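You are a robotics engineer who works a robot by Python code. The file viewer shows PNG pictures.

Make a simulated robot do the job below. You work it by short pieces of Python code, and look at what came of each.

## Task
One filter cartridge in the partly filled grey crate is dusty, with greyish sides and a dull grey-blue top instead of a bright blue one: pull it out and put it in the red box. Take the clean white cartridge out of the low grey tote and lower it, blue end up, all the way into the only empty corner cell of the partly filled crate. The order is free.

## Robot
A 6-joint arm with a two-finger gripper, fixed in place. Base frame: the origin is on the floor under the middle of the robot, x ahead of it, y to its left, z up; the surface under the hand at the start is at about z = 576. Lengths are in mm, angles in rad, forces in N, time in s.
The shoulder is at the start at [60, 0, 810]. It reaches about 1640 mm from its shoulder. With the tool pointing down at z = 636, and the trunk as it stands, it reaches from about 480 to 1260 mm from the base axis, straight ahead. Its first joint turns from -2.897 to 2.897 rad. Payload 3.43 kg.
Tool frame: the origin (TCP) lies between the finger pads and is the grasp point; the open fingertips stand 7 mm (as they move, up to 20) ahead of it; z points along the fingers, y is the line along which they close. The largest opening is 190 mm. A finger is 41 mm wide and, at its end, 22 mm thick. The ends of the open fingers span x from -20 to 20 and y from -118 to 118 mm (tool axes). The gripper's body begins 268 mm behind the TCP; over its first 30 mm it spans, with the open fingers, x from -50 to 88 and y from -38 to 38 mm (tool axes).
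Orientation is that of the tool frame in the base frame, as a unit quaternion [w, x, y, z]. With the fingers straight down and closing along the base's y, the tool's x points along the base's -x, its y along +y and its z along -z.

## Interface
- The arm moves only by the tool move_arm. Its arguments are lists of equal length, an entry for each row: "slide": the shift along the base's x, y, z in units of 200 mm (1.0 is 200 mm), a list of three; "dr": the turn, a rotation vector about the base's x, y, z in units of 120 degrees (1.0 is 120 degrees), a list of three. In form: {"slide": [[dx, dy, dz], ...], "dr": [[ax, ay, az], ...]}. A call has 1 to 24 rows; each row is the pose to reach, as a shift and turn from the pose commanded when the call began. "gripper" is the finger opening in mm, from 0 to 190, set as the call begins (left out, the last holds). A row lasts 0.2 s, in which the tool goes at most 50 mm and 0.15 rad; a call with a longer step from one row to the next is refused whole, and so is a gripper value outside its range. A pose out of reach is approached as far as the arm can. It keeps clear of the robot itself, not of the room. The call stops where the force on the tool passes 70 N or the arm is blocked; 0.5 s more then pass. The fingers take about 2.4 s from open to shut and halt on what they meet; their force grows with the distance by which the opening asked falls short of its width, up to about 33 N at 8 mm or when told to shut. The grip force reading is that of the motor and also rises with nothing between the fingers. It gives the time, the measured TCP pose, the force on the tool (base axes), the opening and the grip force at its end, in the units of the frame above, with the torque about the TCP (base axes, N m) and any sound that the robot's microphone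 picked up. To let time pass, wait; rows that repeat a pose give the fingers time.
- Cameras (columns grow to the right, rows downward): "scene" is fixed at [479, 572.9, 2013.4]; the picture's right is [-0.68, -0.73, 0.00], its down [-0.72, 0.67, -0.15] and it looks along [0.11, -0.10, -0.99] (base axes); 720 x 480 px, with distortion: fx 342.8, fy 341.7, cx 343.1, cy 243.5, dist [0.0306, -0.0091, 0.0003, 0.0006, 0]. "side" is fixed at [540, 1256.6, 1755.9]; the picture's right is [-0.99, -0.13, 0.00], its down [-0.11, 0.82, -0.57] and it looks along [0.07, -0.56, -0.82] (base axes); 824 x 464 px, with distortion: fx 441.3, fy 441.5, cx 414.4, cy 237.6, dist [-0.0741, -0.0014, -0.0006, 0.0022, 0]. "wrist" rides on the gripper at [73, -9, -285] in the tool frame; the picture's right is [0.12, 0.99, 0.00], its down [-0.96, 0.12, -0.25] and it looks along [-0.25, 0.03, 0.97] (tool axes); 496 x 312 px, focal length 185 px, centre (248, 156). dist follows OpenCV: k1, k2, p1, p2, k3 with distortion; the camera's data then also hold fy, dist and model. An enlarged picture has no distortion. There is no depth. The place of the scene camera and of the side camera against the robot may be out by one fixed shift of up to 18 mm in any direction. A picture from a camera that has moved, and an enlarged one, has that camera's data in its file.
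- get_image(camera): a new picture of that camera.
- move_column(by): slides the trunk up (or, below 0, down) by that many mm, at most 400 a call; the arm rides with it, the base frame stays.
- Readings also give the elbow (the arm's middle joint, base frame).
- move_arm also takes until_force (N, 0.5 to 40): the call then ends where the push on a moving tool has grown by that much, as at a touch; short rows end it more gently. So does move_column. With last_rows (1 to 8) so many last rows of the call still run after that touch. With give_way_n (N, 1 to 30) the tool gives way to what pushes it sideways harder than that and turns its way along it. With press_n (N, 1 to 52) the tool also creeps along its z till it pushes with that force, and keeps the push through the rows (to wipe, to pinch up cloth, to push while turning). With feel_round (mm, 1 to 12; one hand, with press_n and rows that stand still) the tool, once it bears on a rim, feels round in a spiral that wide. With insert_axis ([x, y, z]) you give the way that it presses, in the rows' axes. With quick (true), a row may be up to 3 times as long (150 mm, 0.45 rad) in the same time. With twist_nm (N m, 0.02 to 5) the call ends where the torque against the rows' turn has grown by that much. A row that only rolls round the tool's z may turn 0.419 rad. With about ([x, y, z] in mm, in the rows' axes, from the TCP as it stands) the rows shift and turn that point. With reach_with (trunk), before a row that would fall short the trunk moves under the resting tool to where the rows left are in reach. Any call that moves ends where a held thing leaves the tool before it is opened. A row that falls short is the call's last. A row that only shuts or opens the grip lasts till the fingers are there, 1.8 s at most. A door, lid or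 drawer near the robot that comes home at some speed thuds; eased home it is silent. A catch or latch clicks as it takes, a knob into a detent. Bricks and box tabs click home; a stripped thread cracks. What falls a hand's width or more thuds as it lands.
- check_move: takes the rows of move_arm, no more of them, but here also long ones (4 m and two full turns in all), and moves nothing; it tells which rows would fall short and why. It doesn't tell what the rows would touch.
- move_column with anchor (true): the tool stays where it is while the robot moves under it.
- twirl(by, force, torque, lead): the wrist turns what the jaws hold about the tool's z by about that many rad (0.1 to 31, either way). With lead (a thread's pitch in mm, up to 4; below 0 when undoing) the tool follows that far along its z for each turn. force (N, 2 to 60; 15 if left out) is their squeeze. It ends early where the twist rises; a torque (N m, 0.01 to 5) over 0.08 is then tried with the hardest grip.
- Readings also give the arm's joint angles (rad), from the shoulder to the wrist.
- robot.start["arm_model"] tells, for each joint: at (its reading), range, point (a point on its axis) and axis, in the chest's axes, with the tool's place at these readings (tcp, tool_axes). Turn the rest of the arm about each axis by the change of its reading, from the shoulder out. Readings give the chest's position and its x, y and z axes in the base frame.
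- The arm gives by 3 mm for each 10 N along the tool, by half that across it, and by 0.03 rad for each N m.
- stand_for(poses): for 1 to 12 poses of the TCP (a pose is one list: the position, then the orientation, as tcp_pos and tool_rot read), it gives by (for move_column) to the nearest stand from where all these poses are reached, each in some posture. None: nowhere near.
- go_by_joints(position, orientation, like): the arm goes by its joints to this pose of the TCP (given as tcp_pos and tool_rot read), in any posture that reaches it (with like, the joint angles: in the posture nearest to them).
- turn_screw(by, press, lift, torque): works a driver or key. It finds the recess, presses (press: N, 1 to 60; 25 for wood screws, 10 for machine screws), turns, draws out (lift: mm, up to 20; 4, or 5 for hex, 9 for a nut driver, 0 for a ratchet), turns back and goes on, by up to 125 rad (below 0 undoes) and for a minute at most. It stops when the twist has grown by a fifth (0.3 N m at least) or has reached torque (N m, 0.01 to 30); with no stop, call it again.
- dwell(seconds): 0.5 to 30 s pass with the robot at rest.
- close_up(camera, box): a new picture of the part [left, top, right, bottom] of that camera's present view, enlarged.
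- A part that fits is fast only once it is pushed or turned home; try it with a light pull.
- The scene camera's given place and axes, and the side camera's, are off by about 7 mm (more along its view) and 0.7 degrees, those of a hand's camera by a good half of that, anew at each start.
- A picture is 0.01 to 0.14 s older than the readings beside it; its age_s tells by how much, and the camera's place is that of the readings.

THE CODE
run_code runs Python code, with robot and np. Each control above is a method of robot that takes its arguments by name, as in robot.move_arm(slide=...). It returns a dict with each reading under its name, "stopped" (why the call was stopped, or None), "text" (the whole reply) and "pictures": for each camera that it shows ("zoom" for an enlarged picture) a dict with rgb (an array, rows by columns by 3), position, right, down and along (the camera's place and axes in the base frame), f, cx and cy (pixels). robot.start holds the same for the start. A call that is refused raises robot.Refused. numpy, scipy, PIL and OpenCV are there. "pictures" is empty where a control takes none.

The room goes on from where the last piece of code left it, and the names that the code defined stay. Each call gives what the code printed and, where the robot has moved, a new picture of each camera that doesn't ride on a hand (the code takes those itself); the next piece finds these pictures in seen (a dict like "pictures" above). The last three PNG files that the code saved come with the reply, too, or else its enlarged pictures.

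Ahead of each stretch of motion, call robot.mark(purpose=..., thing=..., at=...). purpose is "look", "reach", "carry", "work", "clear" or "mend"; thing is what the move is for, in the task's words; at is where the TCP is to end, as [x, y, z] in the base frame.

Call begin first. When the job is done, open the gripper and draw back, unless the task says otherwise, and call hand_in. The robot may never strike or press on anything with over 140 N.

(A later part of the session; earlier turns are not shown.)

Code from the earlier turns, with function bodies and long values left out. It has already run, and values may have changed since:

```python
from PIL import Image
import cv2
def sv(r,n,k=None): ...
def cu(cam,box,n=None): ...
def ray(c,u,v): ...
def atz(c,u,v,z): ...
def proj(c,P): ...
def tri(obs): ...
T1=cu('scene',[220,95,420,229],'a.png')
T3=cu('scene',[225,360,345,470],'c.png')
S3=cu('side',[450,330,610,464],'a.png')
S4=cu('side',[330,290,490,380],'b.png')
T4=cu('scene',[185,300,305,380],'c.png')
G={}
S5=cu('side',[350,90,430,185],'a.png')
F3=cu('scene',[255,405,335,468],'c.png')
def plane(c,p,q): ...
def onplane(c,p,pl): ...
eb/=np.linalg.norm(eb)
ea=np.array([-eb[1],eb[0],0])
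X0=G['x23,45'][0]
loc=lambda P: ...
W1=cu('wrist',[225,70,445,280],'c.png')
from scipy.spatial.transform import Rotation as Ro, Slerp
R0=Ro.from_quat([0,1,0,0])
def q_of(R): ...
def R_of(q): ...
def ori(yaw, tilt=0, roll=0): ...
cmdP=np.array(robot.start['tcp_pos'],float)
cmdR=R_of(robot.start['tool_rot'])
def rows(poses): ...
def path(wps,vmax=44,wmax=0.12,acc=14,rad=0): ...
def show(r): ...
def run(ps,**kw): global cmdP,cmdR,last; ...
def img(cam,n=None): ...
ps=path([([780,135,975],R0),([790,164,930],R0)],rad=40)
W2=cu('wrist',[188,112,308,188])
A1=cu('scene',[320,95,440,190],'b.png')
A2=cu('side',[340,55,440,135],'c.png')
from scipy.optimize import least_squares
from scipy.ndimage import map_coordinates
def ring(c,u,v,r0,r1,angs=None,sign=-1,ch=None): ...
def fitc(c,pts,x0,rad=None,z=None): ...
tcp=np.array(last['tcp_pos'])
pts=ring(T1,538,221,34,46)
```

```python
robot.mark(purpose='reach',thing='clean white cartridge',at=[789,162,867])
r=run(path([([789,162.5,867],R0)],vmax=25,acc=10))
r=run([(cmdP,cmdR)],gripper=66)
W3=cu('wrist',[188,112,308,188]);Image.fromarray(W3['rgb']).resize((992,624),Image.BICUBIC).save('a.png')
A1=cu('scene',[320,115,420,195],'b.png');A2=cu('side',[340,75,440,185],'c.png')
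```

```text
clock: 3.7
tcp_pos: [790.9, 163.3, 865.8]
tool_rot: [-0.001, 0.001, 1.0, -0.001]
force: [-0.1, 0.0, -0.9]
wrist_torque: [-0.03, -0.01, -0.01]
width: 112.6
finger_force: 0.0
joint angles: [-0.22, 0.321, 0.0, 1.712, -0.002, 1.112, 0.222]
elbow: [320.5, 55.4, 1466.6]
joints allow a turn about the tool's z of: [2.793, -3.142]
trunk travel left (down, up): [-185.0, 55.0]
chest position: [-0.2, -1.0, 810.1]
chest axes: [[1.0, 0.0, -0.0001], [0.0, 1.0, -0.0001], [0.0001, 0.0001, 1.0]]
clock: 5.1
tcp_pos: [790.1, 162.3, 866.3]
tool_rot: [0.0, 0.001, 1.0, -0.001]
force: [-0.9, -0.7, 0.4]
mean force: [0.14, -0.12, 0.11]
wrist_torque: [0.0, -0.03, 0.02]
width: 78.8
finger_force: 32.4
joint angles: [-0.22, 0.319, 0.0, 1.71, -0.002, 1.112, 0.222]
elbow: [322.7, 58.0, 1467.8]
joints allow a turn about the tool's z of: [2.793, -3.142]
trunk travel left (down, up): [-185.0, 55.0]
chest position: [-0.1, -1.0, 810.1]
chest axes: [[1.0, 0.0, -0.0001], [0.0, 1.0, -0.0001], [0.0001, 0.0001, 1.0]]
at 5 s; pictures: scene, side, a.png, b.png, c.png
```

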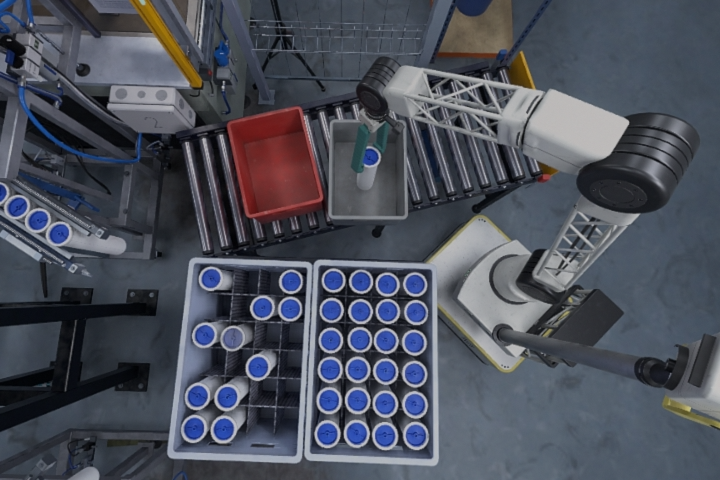

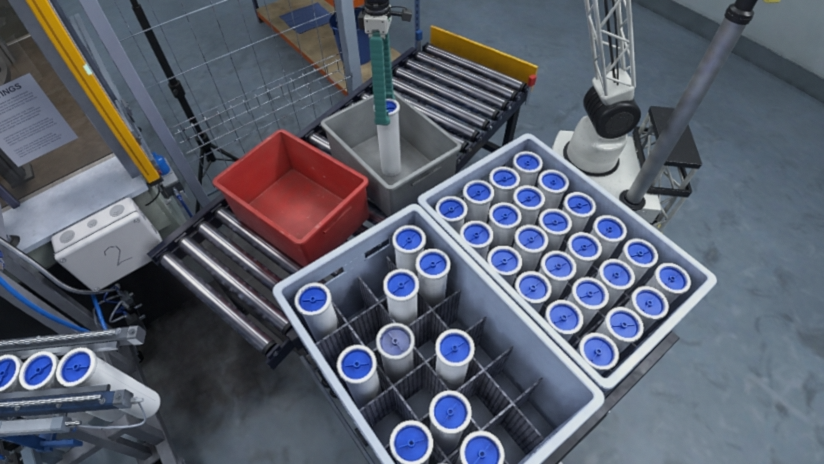

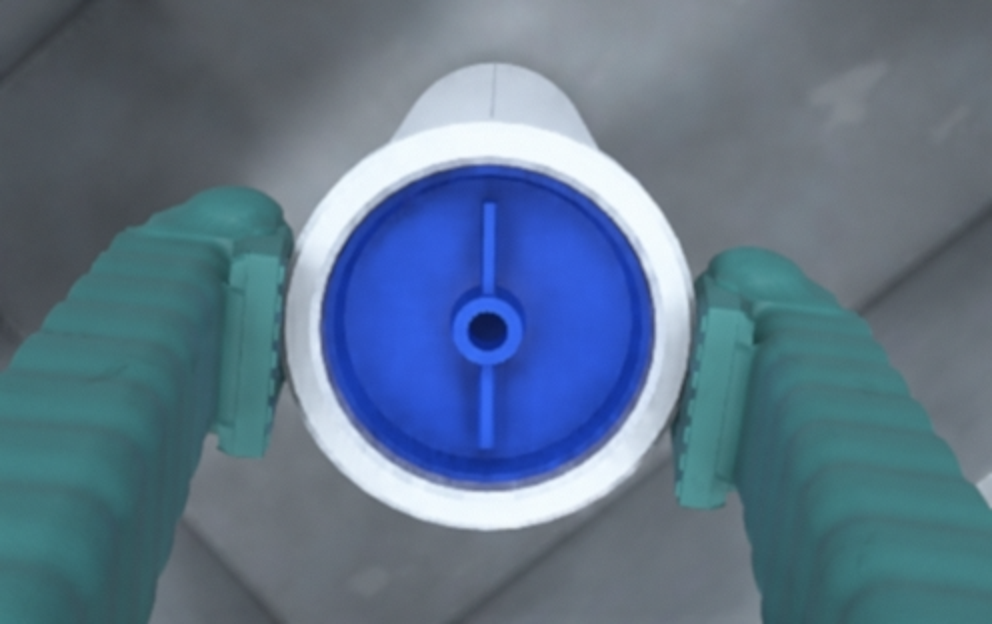

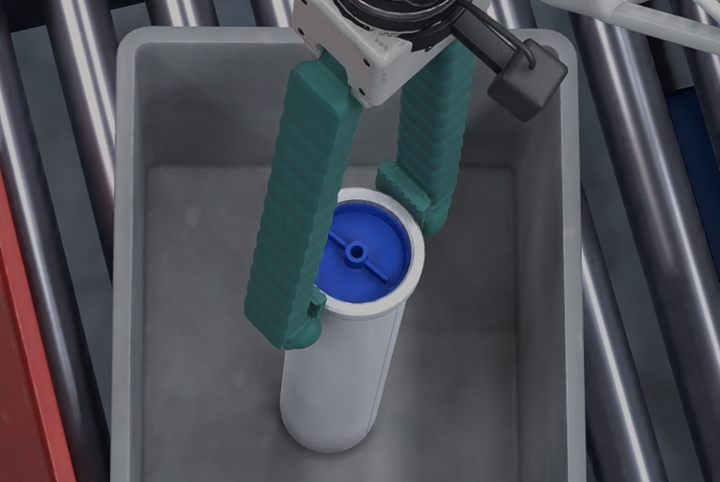

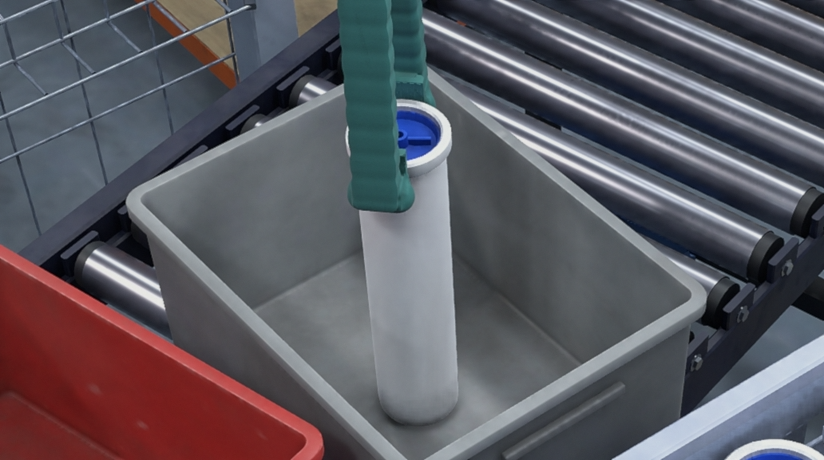

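```python
print(fitc(W3,ring(W3,245,162.5,95,110,angs=np.r_[40:140:5,220:245:5,300:330:5]),[784,164,875],rad=39.25))
robot.mark(purpose='carry',thing='clean white cartridge',at=[326,978,870])
r=robot.move_column(by=55);print(r['text'])
cmdP=cmdP+[0,0,55]
ps1=path([([789,162.5,1110],R0),([740,290,1240],R0),([520,690,1240],ori(0,0,0)),([415,865,1235],ori(0,0,0))],rad=70,vmax=47)
print(len(ps1));print(robot.check_move(**rows(ps1[1::2]+ps1[-1:]))['text'])
for p,R in [([400,895,1225],ori(0,0,0)),([400,895,1225],ori(0,0,4)),([400,880,1230],ori(0,0,6)),([385,900,1225],ori(0,0,7)),([370,930,1150],ori(0,0,2)),([330,975,1095],ori(0))]:
    print(p,robot.check_move(**rows([([740,290,1240],R0),(p,R)]))['text'])
```

```text
(array([782.528, 160.302, 874.307]), np.float64(0.04314744277244387))
clock: 6.4
tcp_pos: [789.6, 162.7, 921.3]
tool_rot: [-0.001, 0.001, 1.0, -0.001]
force: [0.5, -0.2, -3.1]
wrist_torque: [-0.01, -0.01, 0.02]
width: 78.8
finger_force: 33.0
joint angles: [-0.22, 0.321, 0.0, 1.71, -0.002, 1.112, 0.222]
elbow: [318.4, 56.2, 1523.0]
trunk travel left (down, up): [-240.0, 0.0]
chest position: [-0.7, 0.8, 865.3]
chest axes: [[1.0, 0.0, -0.0002], [0.0, 1.0, -0.0001], [0.0002, 0.0001, 1.0]]
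26
would fall short: row 13, 14 (row 13: joint 5 at its end (1 is at the shoulder); short by 12.0 mm and 0.017 rad; no clear posture reaches the last pose from here; it does with the tool turned by [0.192, -0.192, 0.0] rad about the base axes; with reach_with the robot looks for a place from which the rows are in reach)
[400, 895, 1225] would fall short: row 2 (row 2: joint 5 at its end (1 is at the shoulder); short by 35.0 mm and 0.0 rad; no clear posture reaches the last pose from here; with reach_with the robot looks for a place from which the rows are in reach)
[400, 895, 1225] every row is in reach
[400, 880, 1230] every row is in reach
[385, 900, 1225] every row is in reach
[370, 930, 1150] every row is in reach
[330, 975, 1095] every row is in reach
at 6 s; pictures: scene, side
```

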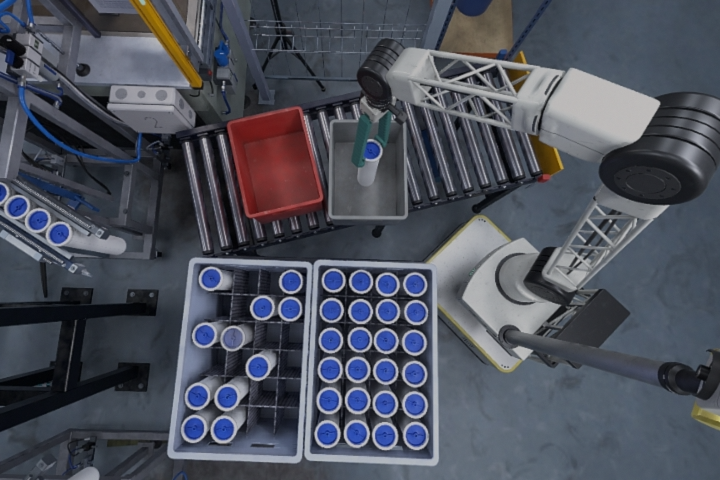

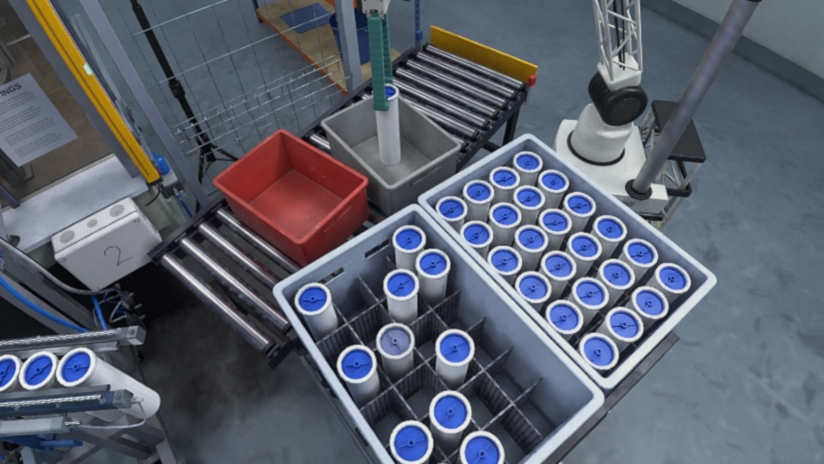

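```python
ps=path([([785,170,1040],R0),([690,350,1230],R0),([560,595,1232],ori(0,0,2)),([378,930,1226],ori(0,0,8))],rad=70,vmax=49,acc=18)
c=robot.check_move(**rows(ps))['text'];print(len(ps),c)
if c.startswith('every'):
    r=run(ps)
    W4=cu('wrist',[168,96,328,196]);Image.fromarray(W4['rgb']).resize((992,624),Image.BICUBIC).save('a.png')
    W4f=img('wrist');Image.fromarray(W4f['rgb']).resize((992,624),Image.BICUBIC).save('b.png')
    print(W4['rgb'].shape)
```

```text
24 every row is in reach
clock: 11.7
tcp_pos: [380.5, 928.5, 1225.7]
tool_rot: [0.001, 0.001, 0.998, 0.067]
force: [0.3, 0.5, -3.6]
wrist_torque: [-0.01, 0.01, -0.02]
width: 78.8
finger_force: 32.2
joint angles: [-1.22, 0.674, 0.0, 0.485, 0.047, 1.857, 1.239]
elbow: [224.3, 451.4, 1390.4]
joints allow a turn about the tool's z of: [1.745, -4.189]
trunk travel left (down, up): [-240.0, 0.0]
chest position: [-0.8, 1.0, 865.3]
chest axes: [[1.0, -0.0001, 0.0], [0.0001, 1.0, -0.0003], [0.0, 0.0003, 1.0]]
(312, 496, 3)
at 12 s; pictures: scene, side, a.png, b.png
```

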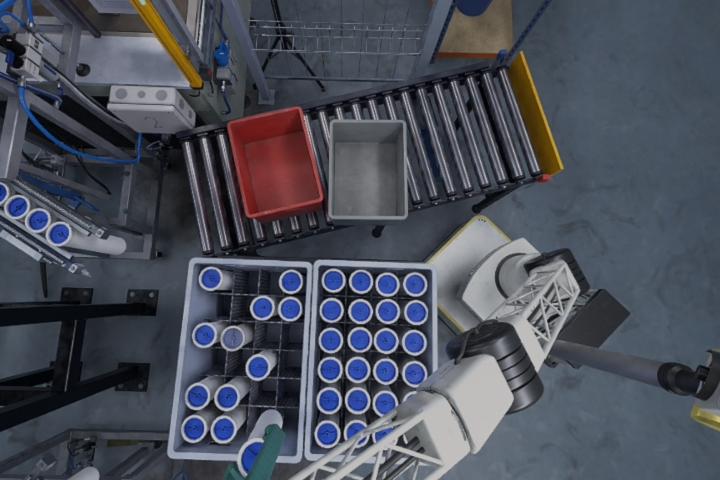

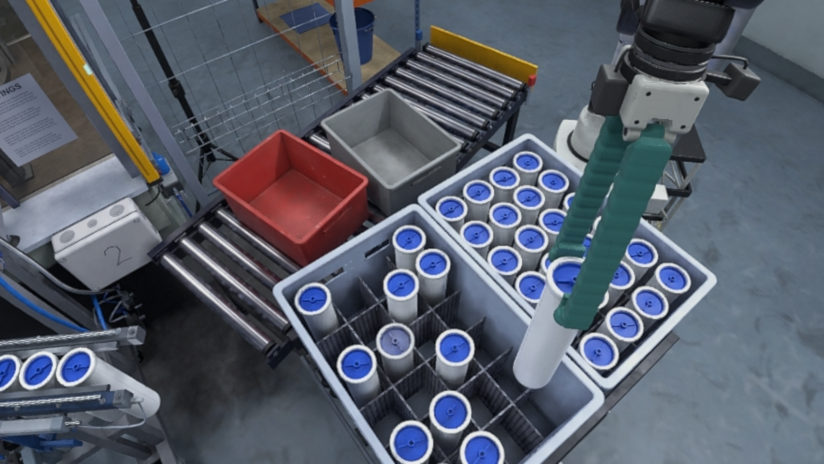

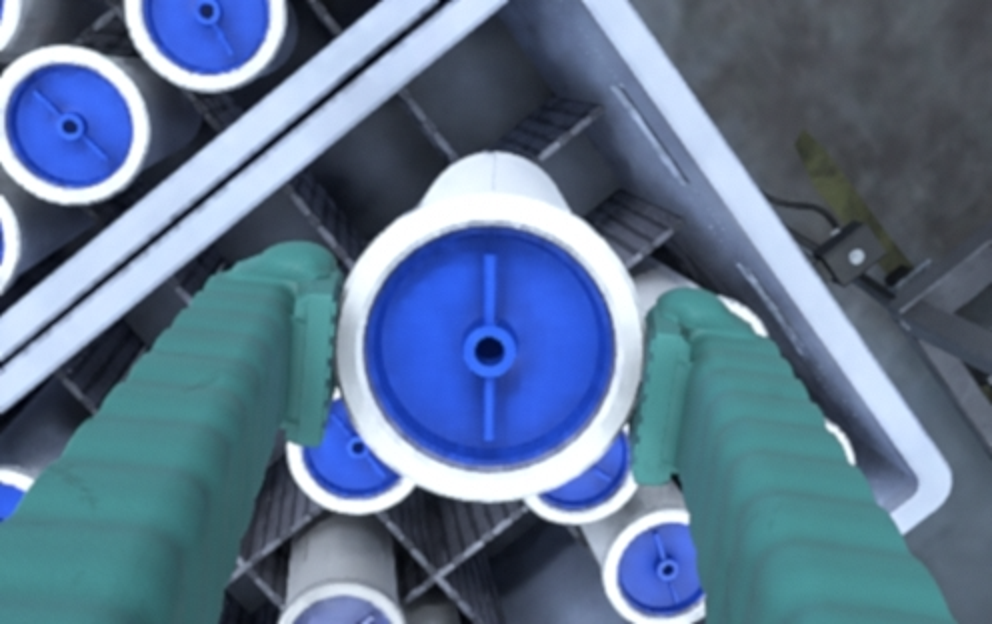

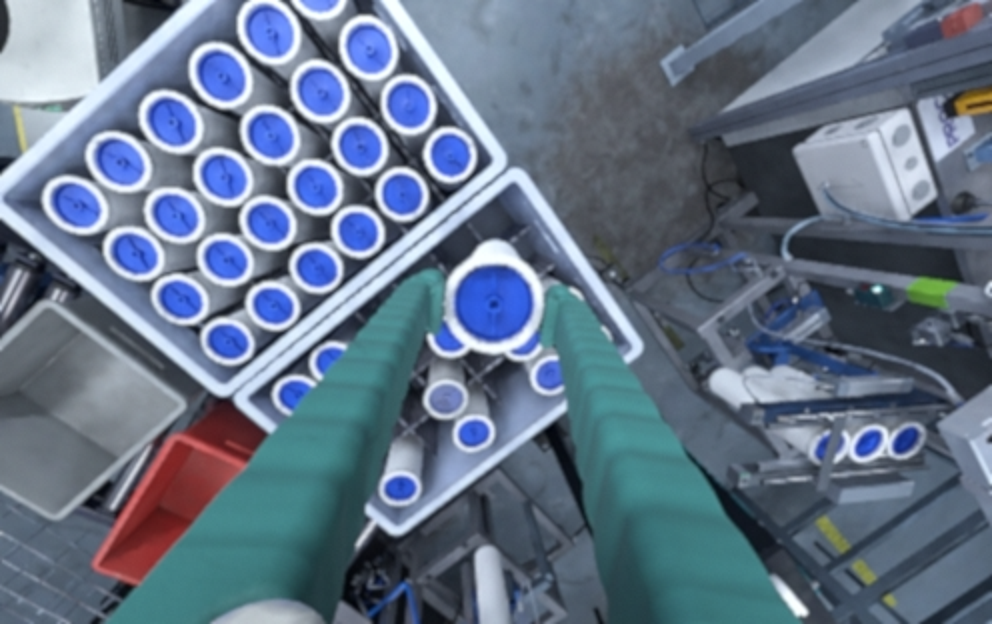

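```python
SC=robot.start['pictures']['scene'];SD=robot.start['pictures']['side']
def blobs(c):
    a=c['rgb'].astype(int);m=((a[...,2]-a[...,0])>60)&((a[...,2]-a[...,1])>45)
    m=cv2.morphologyEx(m.astype(np.uint8),cv2.MORPH_CLOSE,np.ones((3,3)))
    n,l,st,ce=cv2.connectedComponentsWithStats(m)
    return [ce[i] for i in range(1,n) if st[i,4]>150 and 170<ce[i][0]<440 and 260<ce[i][1]<460]
hubs=[atz(SC,*p,880) for p in blobs(SC)]+[G['dusty hub'][0]]
print(len(hubs))
def hub(cam,base,P,tiles=None,sr=9):
    u,v=proj(base,P);H,Wd=base['rgb'].shape[:2]
    if not(8<u<Wd-8 and 8<v<H-8):return None
    w,h=Wd/12,H/12
    cx=min(max(u,w),Wd-w);cy=min(max(v,h),H-h)
    c=cu(cam,[int(cx-w),int(cy-h),int(cx+w),int(cy+h)])
    u,v=proj(c,P);s=c['f']/((np.array(P)-c['position'])@c['along'])
    a=c['rgb'].astype(np.float32);B=a[...,2]
    resp=cv2.GaussianBlur(B,(0,0),4.5*s)-cv2.GaussianBlur(B,(0,0),2*s)
    yy,xx=np.mgrid[:a.shape[0],:a.shape[1]]
    resp[np.hypot(xx-u,yy-v)>sr*s]=-1e3
    v1,u1=np.unravel_index(resp.argmax(),resp.shape)
    rr=np.hypot(xx-u1,yy-v1);an=(rr>8*s)&(rr<18*s)
    blue=np.mean(((a[...,2]-a[...,1])>18)[an])
    m=rr<5*s;thr=(B[m].min()+np.median(B[an]))/2;wt=np.clip(thr-B,0,None)*m
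    if blue<0.97 or resp.max()<10 or wt.sum()==0:return None
    u2,v2=(wt*xx).sum()/wt.sum(),(wt*yy).sum()/wt.sum()
    if tiles is not None:
        t=cv2.resize(cv2.getRectSubPix(c['rgb'],(int(60*s),int(60*s)),(float(u2),float(v2))),(80,80));t[39:41,39:41]=(255,0,0);tiles.append(t)
    return ({k:c[k] for k in c if k!='rgb'},u2,v2)
OBS=[];tiles=[];off=np.array([17,-17,-8.])
poseH1=(np.array(last['tcp_pos']),R_of(last['tool_rot']))
for i,P in enumerate(hubs):
    for cam,base,Q in(('scene',SC,P),('side',SD,P),('wrist',W4f,P+off)):
        o=hub(cam,base,Q,tiles,sr=16 if cam=='wrist' else 10)
        if o:OBS.append((i,cam,poseH1,*o))
print(len(OBS),[sum(o[1]==c for o in OBS) for c in('scene','side','wrist')])
while len(tiles)%12:tiles.append(np.zeros((80,80,3),np.uint8))
Image.fromarray(np.vstack([np.hstack(tiles[i:i+12]) for i in range(0,len(tiles),12)])).save('a.png')
B1=cu('scene',[205,400,325,480],'b.png');B2=cu('side',[490,245,620,400],'c.png')
```

```text
35
85 [31, 27, 27]
at 12 s; pictures: a.png, b.png, c.png
```

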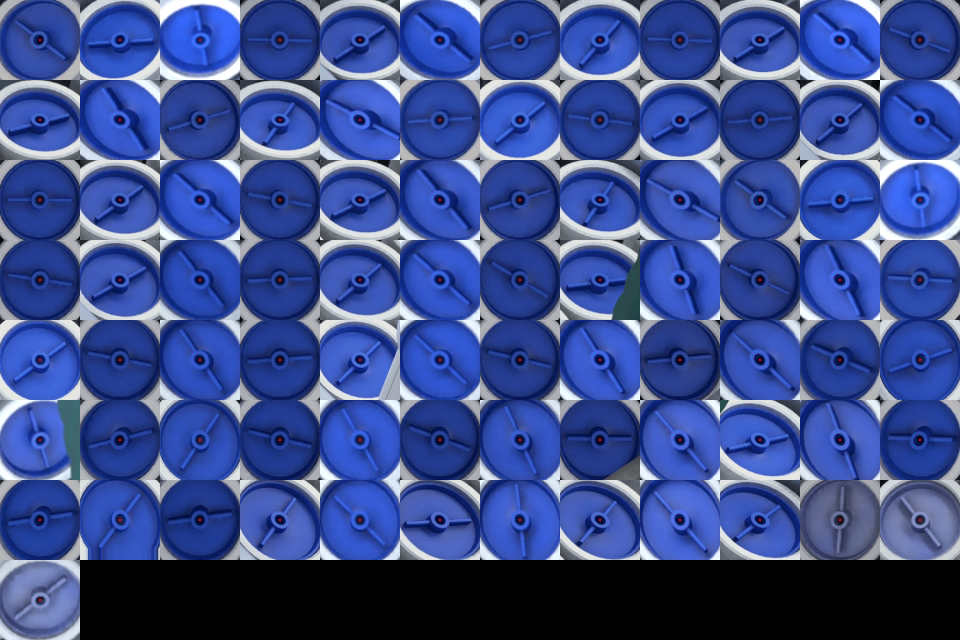

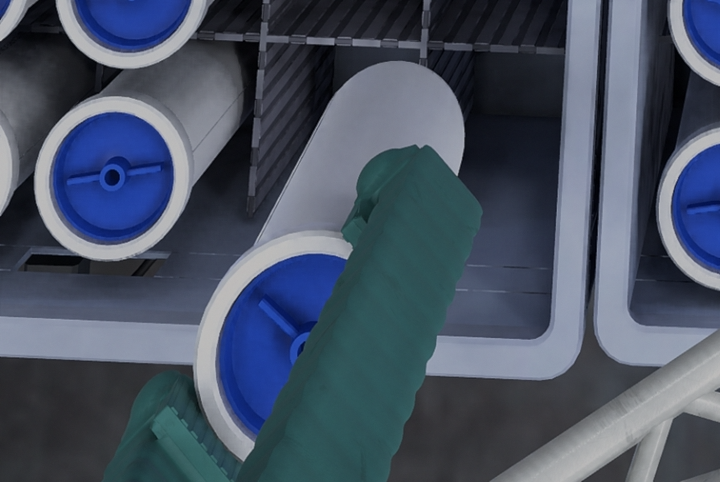

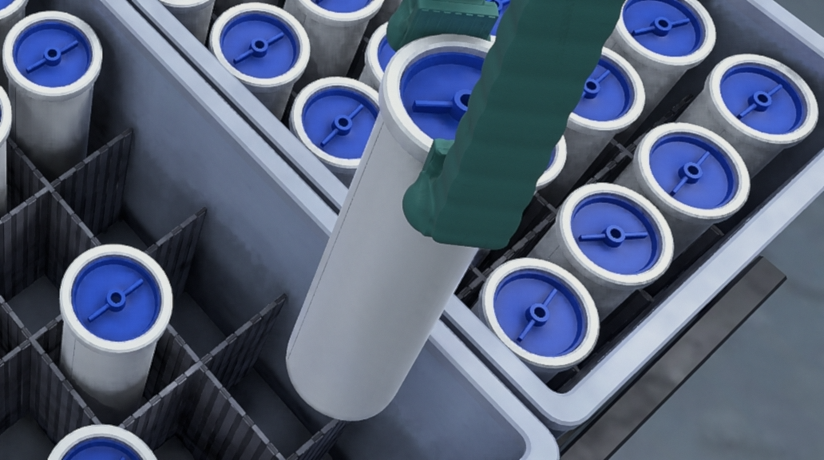

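```python
poseW2=(np.array([791.6,162.0,931.2]),R_of([-0.001,0.001,1,-0.002]));poseW3=(np.array([790.1,162.3,866.3]),R_of([0,0.001,1,-0.001]))
pose0=(np.array(robot.start['tcp_pos']),R_of(robot.start['tool_rot']))
EX=[('clean','scene',None,T1,537.5,221),('clean','side',None,S5,396,81),('clean','wrist',poseW2,W2,244,131),
('held','wrist',poseW3,W3,243.5,164),('held','scene',poseW3,A1,356,252),('held','wrist',poseH1,W4,244.5,174.5),('held','scene',poseH1,B1,307,350),('held','side',poseH1,B2,467,100),
('X','scene',None,T3,319,207),('X','side',None,S3,352,243),
('endb','scene',None,F3,197,243),('endb','wrist',poseH1,W4,299,54),
('X12','scene',None,T4,411,296),('X12','side',None,S4,494,364)]
def corr(c,cam,pose,x):
    k={'scene':0,'side':6,'wrist':12}[cam];t=x[k:k+3].copy();w=x[k+3:k+6]*1e-3
    if cam=='wrist':t=pose[1].apply(t);w=pose[1].apply(w)
    else:t=t+x[18:21]
    R=Ro.from_rotvec(w).as_matrix();d={a:b for a,b in c.items()}
    d['position']=c['position']+t
    for a in('right','down','along'):d[a]=R@c[a]
    return d
def solve():
    global XC,PT
    ob=OBS+EX;names=[n for n in dict.fromkeys(o[0] for o in ob) if sum(o[0]==n for o in ob)>1];ob=[o for o in ob if o[0] in names]
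    ini={'clean':[783,161,873],'held':[7,0,-7],'X':X0+off,'endb':[313,1040,773],'X12':[573,907,773]}
    x0=np.r_[np.zeros(18),off,np.concatenate([ini[n] if n in ini else hubs[n]+off for n in names])]
    def f(x):
        P={n:x[21+3*i:24+3*i] for i,n in enumerate(names)};r=[]
        for n,cam,pose,c,u,v in ob:
            Q=P[n] if n!='held' else pose[0]+pose[1].apply(P[n])
            cc=corr(c,cam,pose,x);e=(proj(cc,Q)-[u,v])*((Q-cc['position'])@cc['along'])/cc['f']
            r+=list(e/(0.5 if isinstance(n,int) else 0.8))
        r+=list(x[0:3]/6)+list(x[3:6]/9)+list(x[6:9]/6)+list(x[9:12]/9)+list(x[12:15]/3)+list(x[15:18]/5)+list(x[18:21]/12)
        r+=[P['held'][1]/0.5,(P['held'][0]-7.8)/1.5]
        zs=np.array([P[n][2] for n in names if isinstance(n,int)]);r+=list((zs-zs.mean())/1.0)
        return np.array(r)
    s=least_squares(f,x0,loss='soft_l1');XC=s.x[:21];PT={n:s.x[21+3*i:24+3*i] for i,n in enumerate(names)}
    print(XC,np.sqrt(np.mean(s.fun**2)));print(s.fun[2*(len(ob)-len(EX)):2*len(ob)])
    for n in names:
        if not isinstance(n,int) or n==34:print(n,PT[n])
    print('hub z',np.mean([PT[n][2] for n in names if isinstance(n,int)]))
solve()
cs=lambda c:corr(c,'scene',None,XC);cd=lambda c:corr(c,'side',None,XC)
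def geom():
    global X1,ea,eb,loc
    X1=PT['X'];Y=tri([(cs(T4),578,138),(cd(S4),526,100)])[0];eb=X1-Y;eb[2]=0;eb/=np.linalg.norm(eb);ea=np.array([-eb[1],eb[0],0]);print(ea,eb)
    loc=lambda P:np.array([(P-X1)@ea,(P-X1)@eb,P[2]])
    print('col wall',[loc(onplane(cs(F3),p,plane(cd(S3),(412,0),(615,208)))) for p in [(399,0),(378,375)]])
    print('row wall',[loc(onplane(cs(F3),p,plane(cd(S3),(612,238),(365,460)))) for p in [(0,379),(355,392)]])
geom()
print('bottom',tri([(cs(B1),395,130),(cd(B2),343,365)]))
print('base',tri([(cs(T1),521,313),(cd(S5),418.5,385)]))
```

```text
[  5.333  -2.523   6.925   3.058  -1.331  -7.23   -2.483   0.179  -6.01
  -1.3   -11.324  -1.431   0.176   3.714   0.022   3.23    2.001   2.238
   8.194 -12.284   1.159] 0.2929136432586764
[ 0.179 -0.188 -0.62   0.032  0.205 -0.593 -0.984 -0.06   0.405  0.594
  0.981  0.634 -0.142  0.051 -0.11  -0.104  0.566  0.883 -1.408 -0.11
  1.038  0.078  0.472  0.723  0.226  0.272 -0.358 -0.06 ]
34 [638.472 911.814 885.407]
clean [783.078 161.214 870.624]
held [ 7.862 -0.054 -3.676]
X [379.019 982.455 788.374]
endb [ 315.717 1043.199  799.43 ]
X12 [573.18  914.071 785.989]
hub z 885.2900943733991
[-0.714 -0.7    0.   ] [-0.7    0.714  0.   ]
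col wall [array([ 94.623, -47.479, 911.398]), array([ 94.531,  88.57 , 912.452])]
row wall [array([-49.313,  93.314, 918.409]), array([ 85.645,  96.465, 908.978])]
bottom (array([373.837, 962.277, 950.633]), [1.558855371488915, 1.5588553714887776])
base (array([784.015, 159.418, 588.219]), [0.15655024172313256, 0.15655024172340978])
at 12 s; pictures: none, as the robot has not moved
```

```python
def cell(a,b,z): P=X1+a*ea+b*eb;P[2]=z;return P
H2=cell(44,44,1093)+[7.8,0,0];print(H2)
ps=path([(H2,R0)],vmax=28,acc=10,wmax=0.05)
c=robot.check_move(**rows(ps))['text'];print(len(ps),c)
if c.startswith('every'):
    r=run(ps)
    W5=cu('wrist',[188,96,308,172]);Image.fromarray(W5['rgb']).resize((992,624),Image.BICUBIC).save('a.png')
    B3=cu('scene',[225,385,345,465],'b.png');B4=cu('side',[470,340,620,440],'c.png')
```

```text
[ 324.597  983.077 1093.   ]
8 every row is in reach
clock: 14.4
tcp_pos: [326.4, 983.8, 1091.6]
tool_rot: [-0.001, 0.0, 1.0, 0.002]
force: [-0.3, 0.1, -3.6]
wrist_torque: [0.0, 0.03, 0.0]
width: 78.8
finger_force: 32.2
joint angles: [-1.306, 0.78, 0.0, 0.541, 0.003, 1.817, 1.304]
elbow: [199.0, 513.8, 1337.4]
joints allow a turn about the tool's z of: [1.571, -4.189]
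trunk travel left (down, up): [-240.0, 0.0]
chest position: [-0.7, 1.2, 865.3]
chest axes: [[1.0, 0.0, -0.0001], [0.0, 1.0, -0.0006], [0.0001, 0.0006, 1.0]]
at 14 s; pictures: scene, side, a.png, b.png, c.png
```

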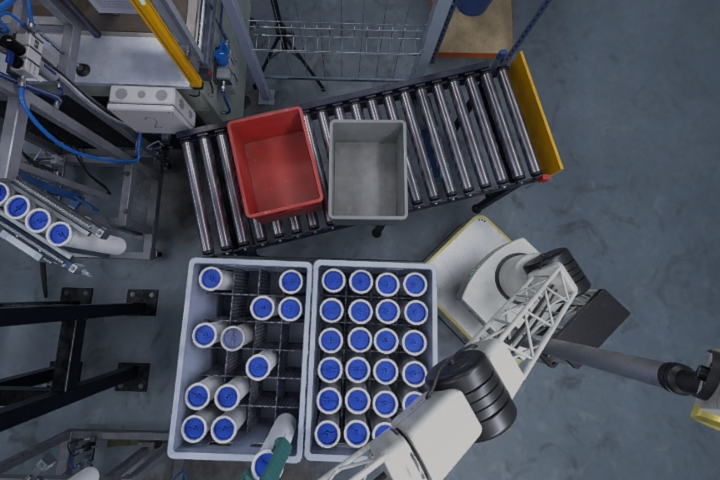

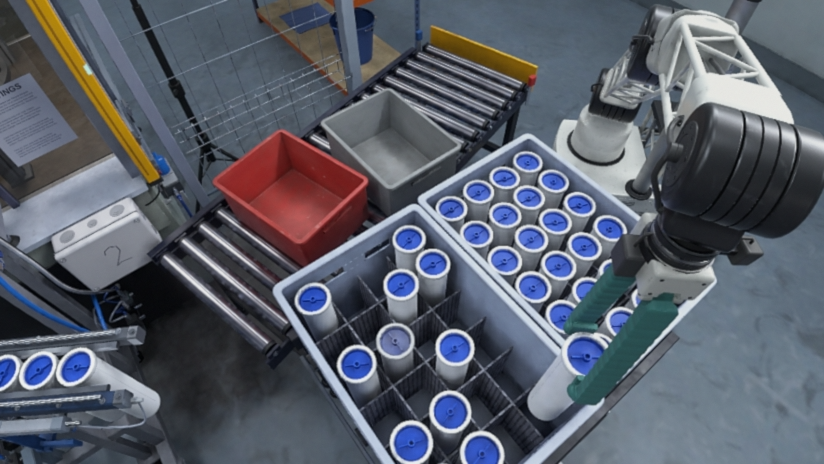

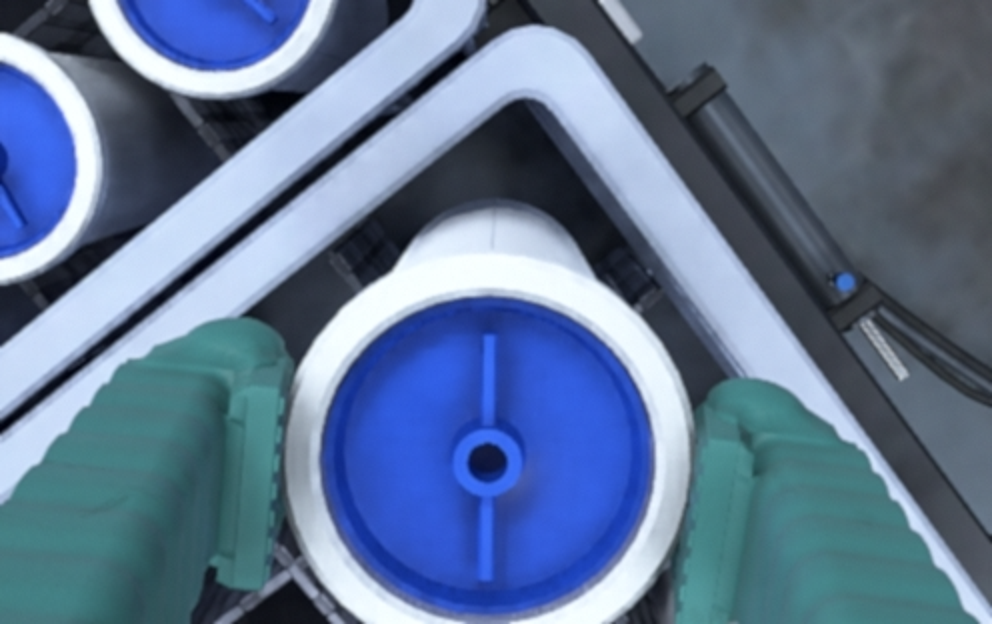

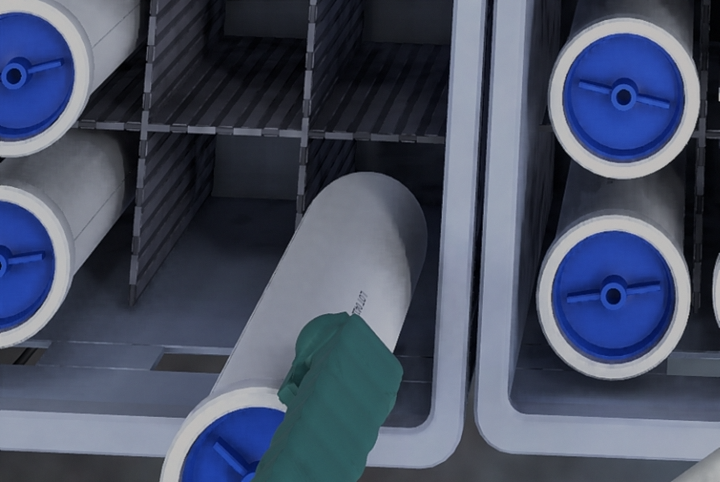

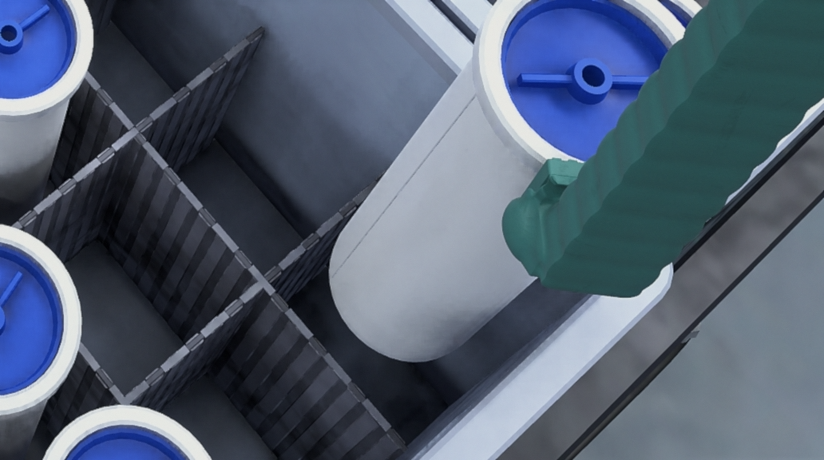

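```python
poseH2=(np.array(last['tcp_pos']),R_of(last['tool_rot']))
W5f=img('wrist');cw=lambda c,p:corr(c,'wrist',p,XC)
n0=len(OBS)
for i,P in enumerate(hubs):
    if i in PT:
        o=hub('wrist',W5f,PT[i]+[0,-4,0],None,sr=12)
        if o:OBS.append((i,'wrist',poseH2,*o))
print(len(OBS)-n0)
EX+=[('held','side',poseH2,B4,593,76),('held','wrist',poseH2,W5,243.5,230),('X','side',None,B4,265,282),('X','scene',None,B3,305,134)]
EX=[e for e in EX if e[0]!='endb']
solve();geom()
# foot circle
o=[(cs(B3),p) for p in [(325,187),(345,175),(368,172),(395,180),(415,198),(426,222),(427,240)]]+[(cd(B4),p) for p in [(331,255),(329,280),(336,310),(355,338),(385,357),(415,362),(440,357)]]+[(cw(W5,poseH2),(p[0]/2,p[1]/2)) for p in [(495,198),(445,212),(550,215)]]
s=least_squares(lambda x:[np.linalg.norm(atz(c,*p,x[2])[:2]-x[:2])-x[3] for c,p in o],[318,984,812,35]);print('foot',s.x,loc(s.x[:3]),s.fun)
print('top',loc(poseH2[0]+poseH2[1].apply(PT['held'])))
c=cw(W5,poseH2)
print('walls wrist',[loc(atz(c,u/2,v/2,910)) for u,v in [(500,108),(240,316),(550,108),(748,376)]])
for dz in (-15,-5):
  print('fingers',dz,[loc(atz(c,u/2,v/2,poseH2[0][2]+dz)) for u,v in [(200,325),(150,350),(120,366),(785,390),(802,408),(835,430)]])
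print('far finger corner',loc(tri([(cs(B3),403,368),(c,150/2,350/2)])[0]))
```

```text
29
[  6.84   -5.167   9.394   5.284   2.095  -5.027  -2.887   1.809  -3.954
  -1.083  -7.665   0.486  -1.132   3.405 -10.446   0.771   7.047   0.705
   9.899 -12.735   8.656] 0.4721490396125405
[-0.208  0.237 -0.375 -0.186 -0.2   -0.4   -1.377 -0.386  0.9    0.126
  0.581  0.317 -0.098 -0.397 -0.049 -2.185  0.691  0.209 -1.715  0.271
  0.205  0.246 -0.323 -0.055 -0.407  1.209  0.923 -0.03  -0.181 -0.438
  0.061  0.837]
34 [637.395 912.583 892.656]
clean [783.322 161.618 878.168]
held [  8.144   0.089 -13.551]
X [376.976 982.97  795.297]
X12 [571.602 914.816 793.372]
hub z 893.0062082400823
[-0.713 -0.701  0.   ] [-0.701  0.713  0.   ]
col wall [array([ 94.824, -47.864, 919.24 ]), array([ 94.792,  88.683, 920.628])]
row wall [array([-49.343,  93.189, 927.23 ]), array([ 85.962,  96.336, 917.828])]
foot [317.81  984.569 825.816  34.768] [ 41.066  42.623 825.816] [-0.085  0.115 -0.125 -0.177 -0.041  0.142 -0.274 -0.051 -0.149  0.353
  0.622  0.039 -0.643 -0.813  0.262  0.004  0.821]
top [  41.244   41.768 1105.168]
walls wrist [array([ 92.23 ,  84.595, 910.   ]), array([ 91.895, -19.03 , 910.   ]), array([ 82.915,  96.683, 910.   ]), array([-21.484,  96.675, 910.   ])]
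fingers -15 [array([  95.179,    7.917, 1076.6  ]), array([  97.526,   -3.592, 1076.6  ]), array([  98.786,  -10.677, 1076.6  ]), array([  10.624,   95.375, 1076.6  ]), array([   5.343,   95.998, 1076.6  ]), array([  -2.715,   98.791, 1076.6  ])]
fingers -5 [array([  95.044,   10.244, 1086.6  ]), array([  97.316,   -0.896, 1086.6  ]), array([  98.536,   -7.753, 1086.6  ]), array([  13.205,   94.892, 1086.6  ]), array([   8.094,   95.496, 1086.6  ]), array([   0.295,   98.199, 1086.6  ])]
far finger corner [  98.017   -0.539 1087.333]
at 14 s; pictures: 200_zoom.png, 201_zoom.png, 202_zoom.png
```

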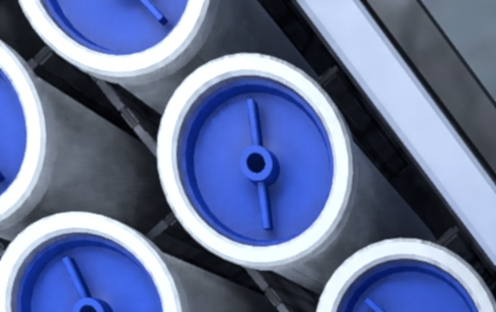

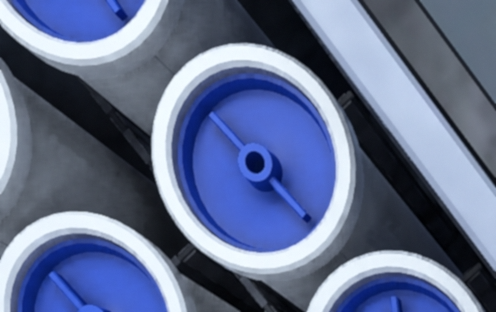

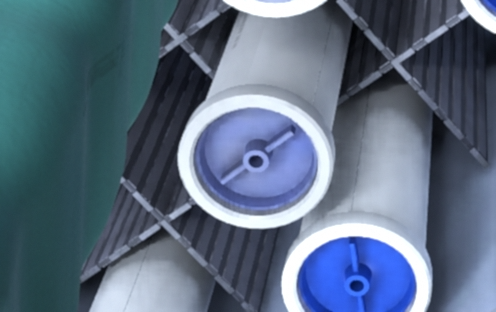

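```python
hT=np.array([8.1,0,-7])
def tp(a,b,z,tilt):
    R=ori(0,tilt);P=cell(a,b,z)-R.apply(hT);P[2]=z;return P,R
bias=np.array([-1.2,0,0])
w1=tp(39,39,1065,-2.2);w2=tp(32,33,945,-5)
print(w1[0],w2[0])
robot.mark(purpose='carry',thing='clean white cartridge into the empty corner cell',at=[float(w2[0][0]),float(w2[0][1]),882])
ps=path([(w1[0]+bias,w1[1]),(w2[0]+bias,w2[1])],vmax=16,acc=6,wmax=0.02,rad=12)
c=robot.check_move(**rows(ps))['text'];print(len(ps),c)
if c.startswith('every'):
    r=run(ps)
    W6=cu('wrist',[188,96,308,172]);Image.fromarray(W6['rgb']).resize((992,624),Image.BICUBIC).save('a.png')
    B5=cu('scene',[225,390,345,470],'b.png');B6=cu('side',[470,340,620,440],'c.png')
```

```text
[ 329.649  983.434 1065.   ] [338.48  984.064 945.   ]
12 every row is in reach
clock: 17.3
tcp_pos: [338.2, 983.6, 944.0]
tool_rot: [-0.044, 0.0, 0.999, -0.002]
force: [-0.8, -0.2, -3.8]
wrist_torque: [0.03, -0.08, 0.0]
width: 78.8
finger_force: 32.5
joint angles: [-1.262, 0.754, 0.0, 0.89, 0.08, 1.529, 1.257]
elbow: [218.5, 491.9, 1348.7]
joints allow a turn about the tool's z of: [1.745, -4.189]
trunk travel left (down, up): [-240.0, 0.0]
chest position: [-0.8, 1.2, 865.3]
chest axes: [[1.0, 0.0, -0.0001], [0.0, 1.0, -0.0006], [0.0001, 0.0006, 1.0]]
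at 17 s; pictures: scene, side, a.png, b.png, c.png
```

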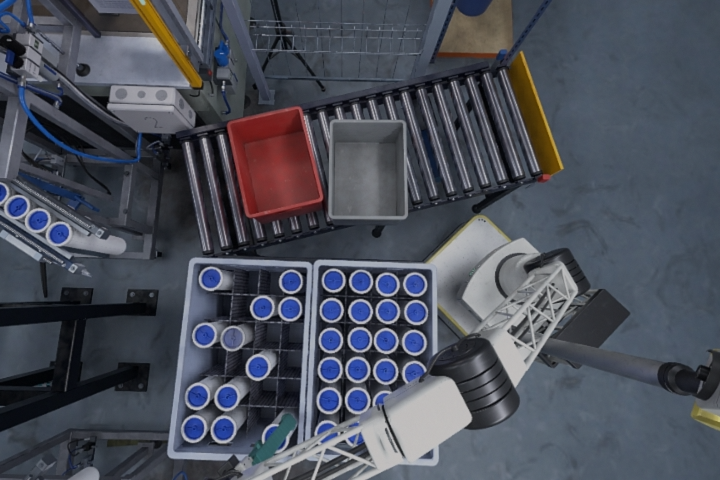

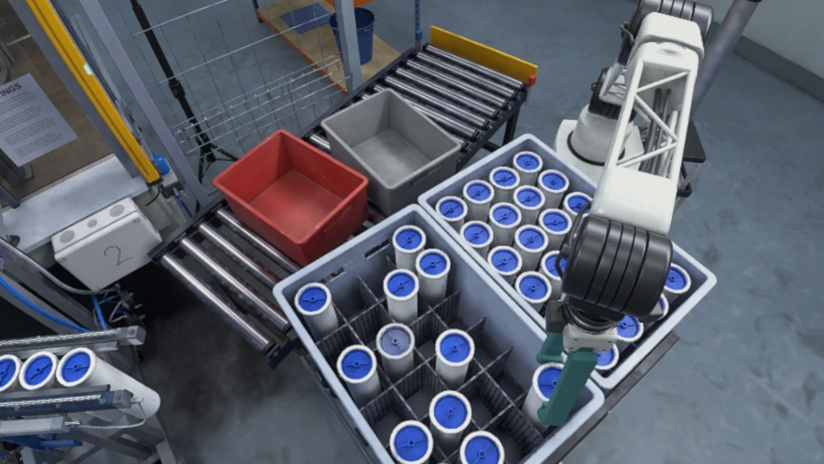

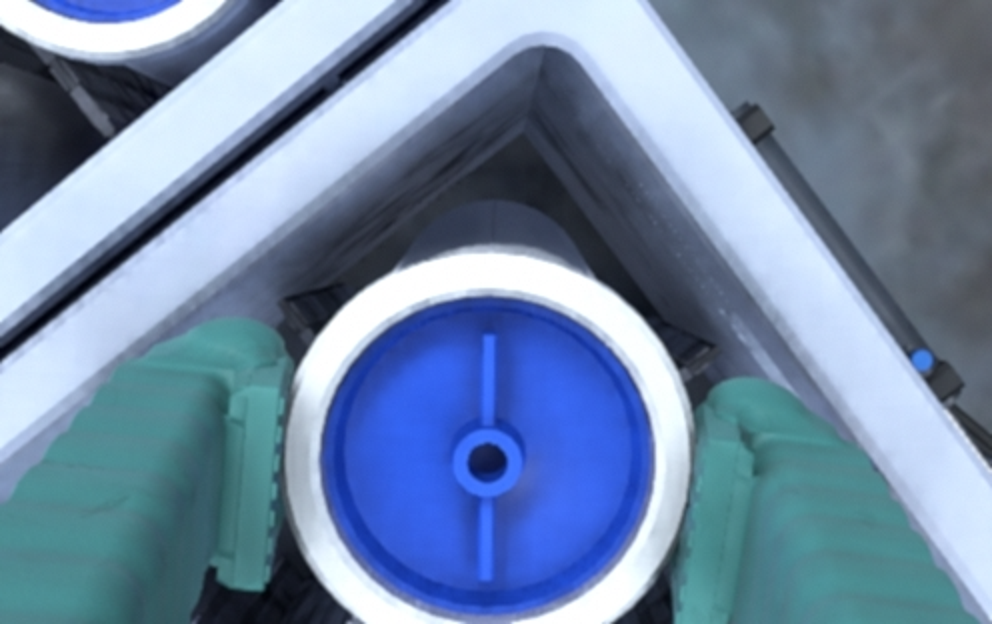

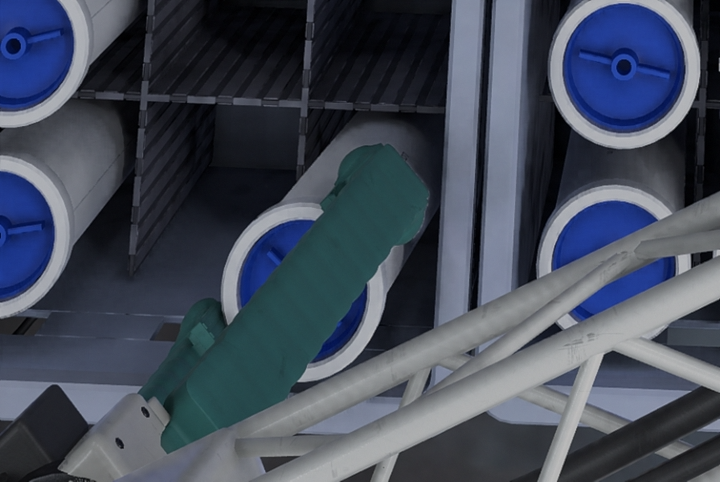

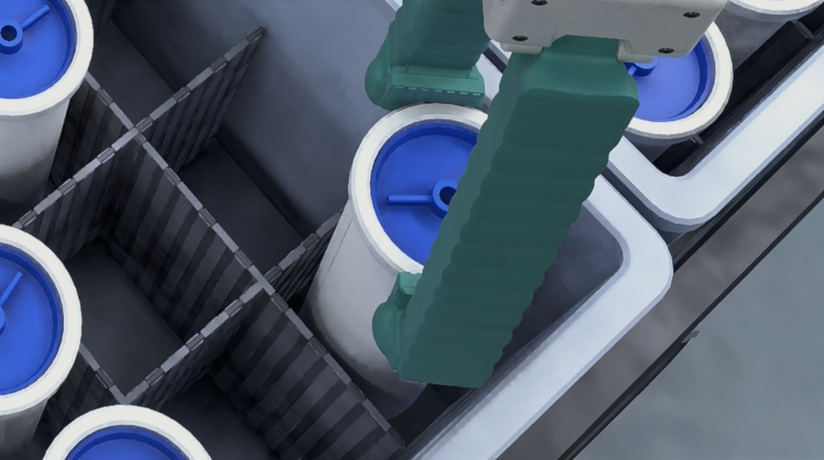

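```python
zs=list(np.linspace(945,893,11)[1:])+list(893-1.4*np.arange(1,15))
ps=[]
for i,z in enumerate(zs):
    k=min(1,(i+1)/4);P,R=tp(32-1.2*k,33-1.2*k,z,-5-1.0*k);ps.append((P+bias,R))
r=run(ps,until_force=3.5)
W7=cu('wrist',[188,96,308,172]);Image.fromarray(W7['rgb']).resize((992,624),Image.BICUBIC).save('a.png')
B5=cu('scene',[225,390,345,470],'b.png');B6=cu('side',[470,340,620,440],'c.png')
```

```text
clock: 22.0
tcp_pos: [340.1, 984.0, 882.3]
tool_rot: [-0.05, -0.001, 0.999, -0.002]
force: [-0.5, 0.5, -3.4]
wrist_torque: [-0.02, -0.02, 0.01]
width: 78.8
finger_force: 32.9
joint angles: [-1.255, 0.763, 0.0, 0.995, 0.094, 1.419, 1.237]
elbow: [221.4, 499.5, 1341.9]
joints allow a turn about the tool's z of: [1.745, -4.189]
trunk travel left (down, up): [-240.0, 0.0]
chest position: [-0.8, 1.1, 865.3]
chest axes: [[1.0, 0.0, 0.0], [0.0, 1.0, -0.0005], [0.0, 0.0005, 1.0]]
stopped in row 21: the force on the tool changed by as much as was asked; the commanded pose now lies on the row's line, as far along as the tool got
at 22 s; pictures: scene, side, a.png, b.png, c.png
```

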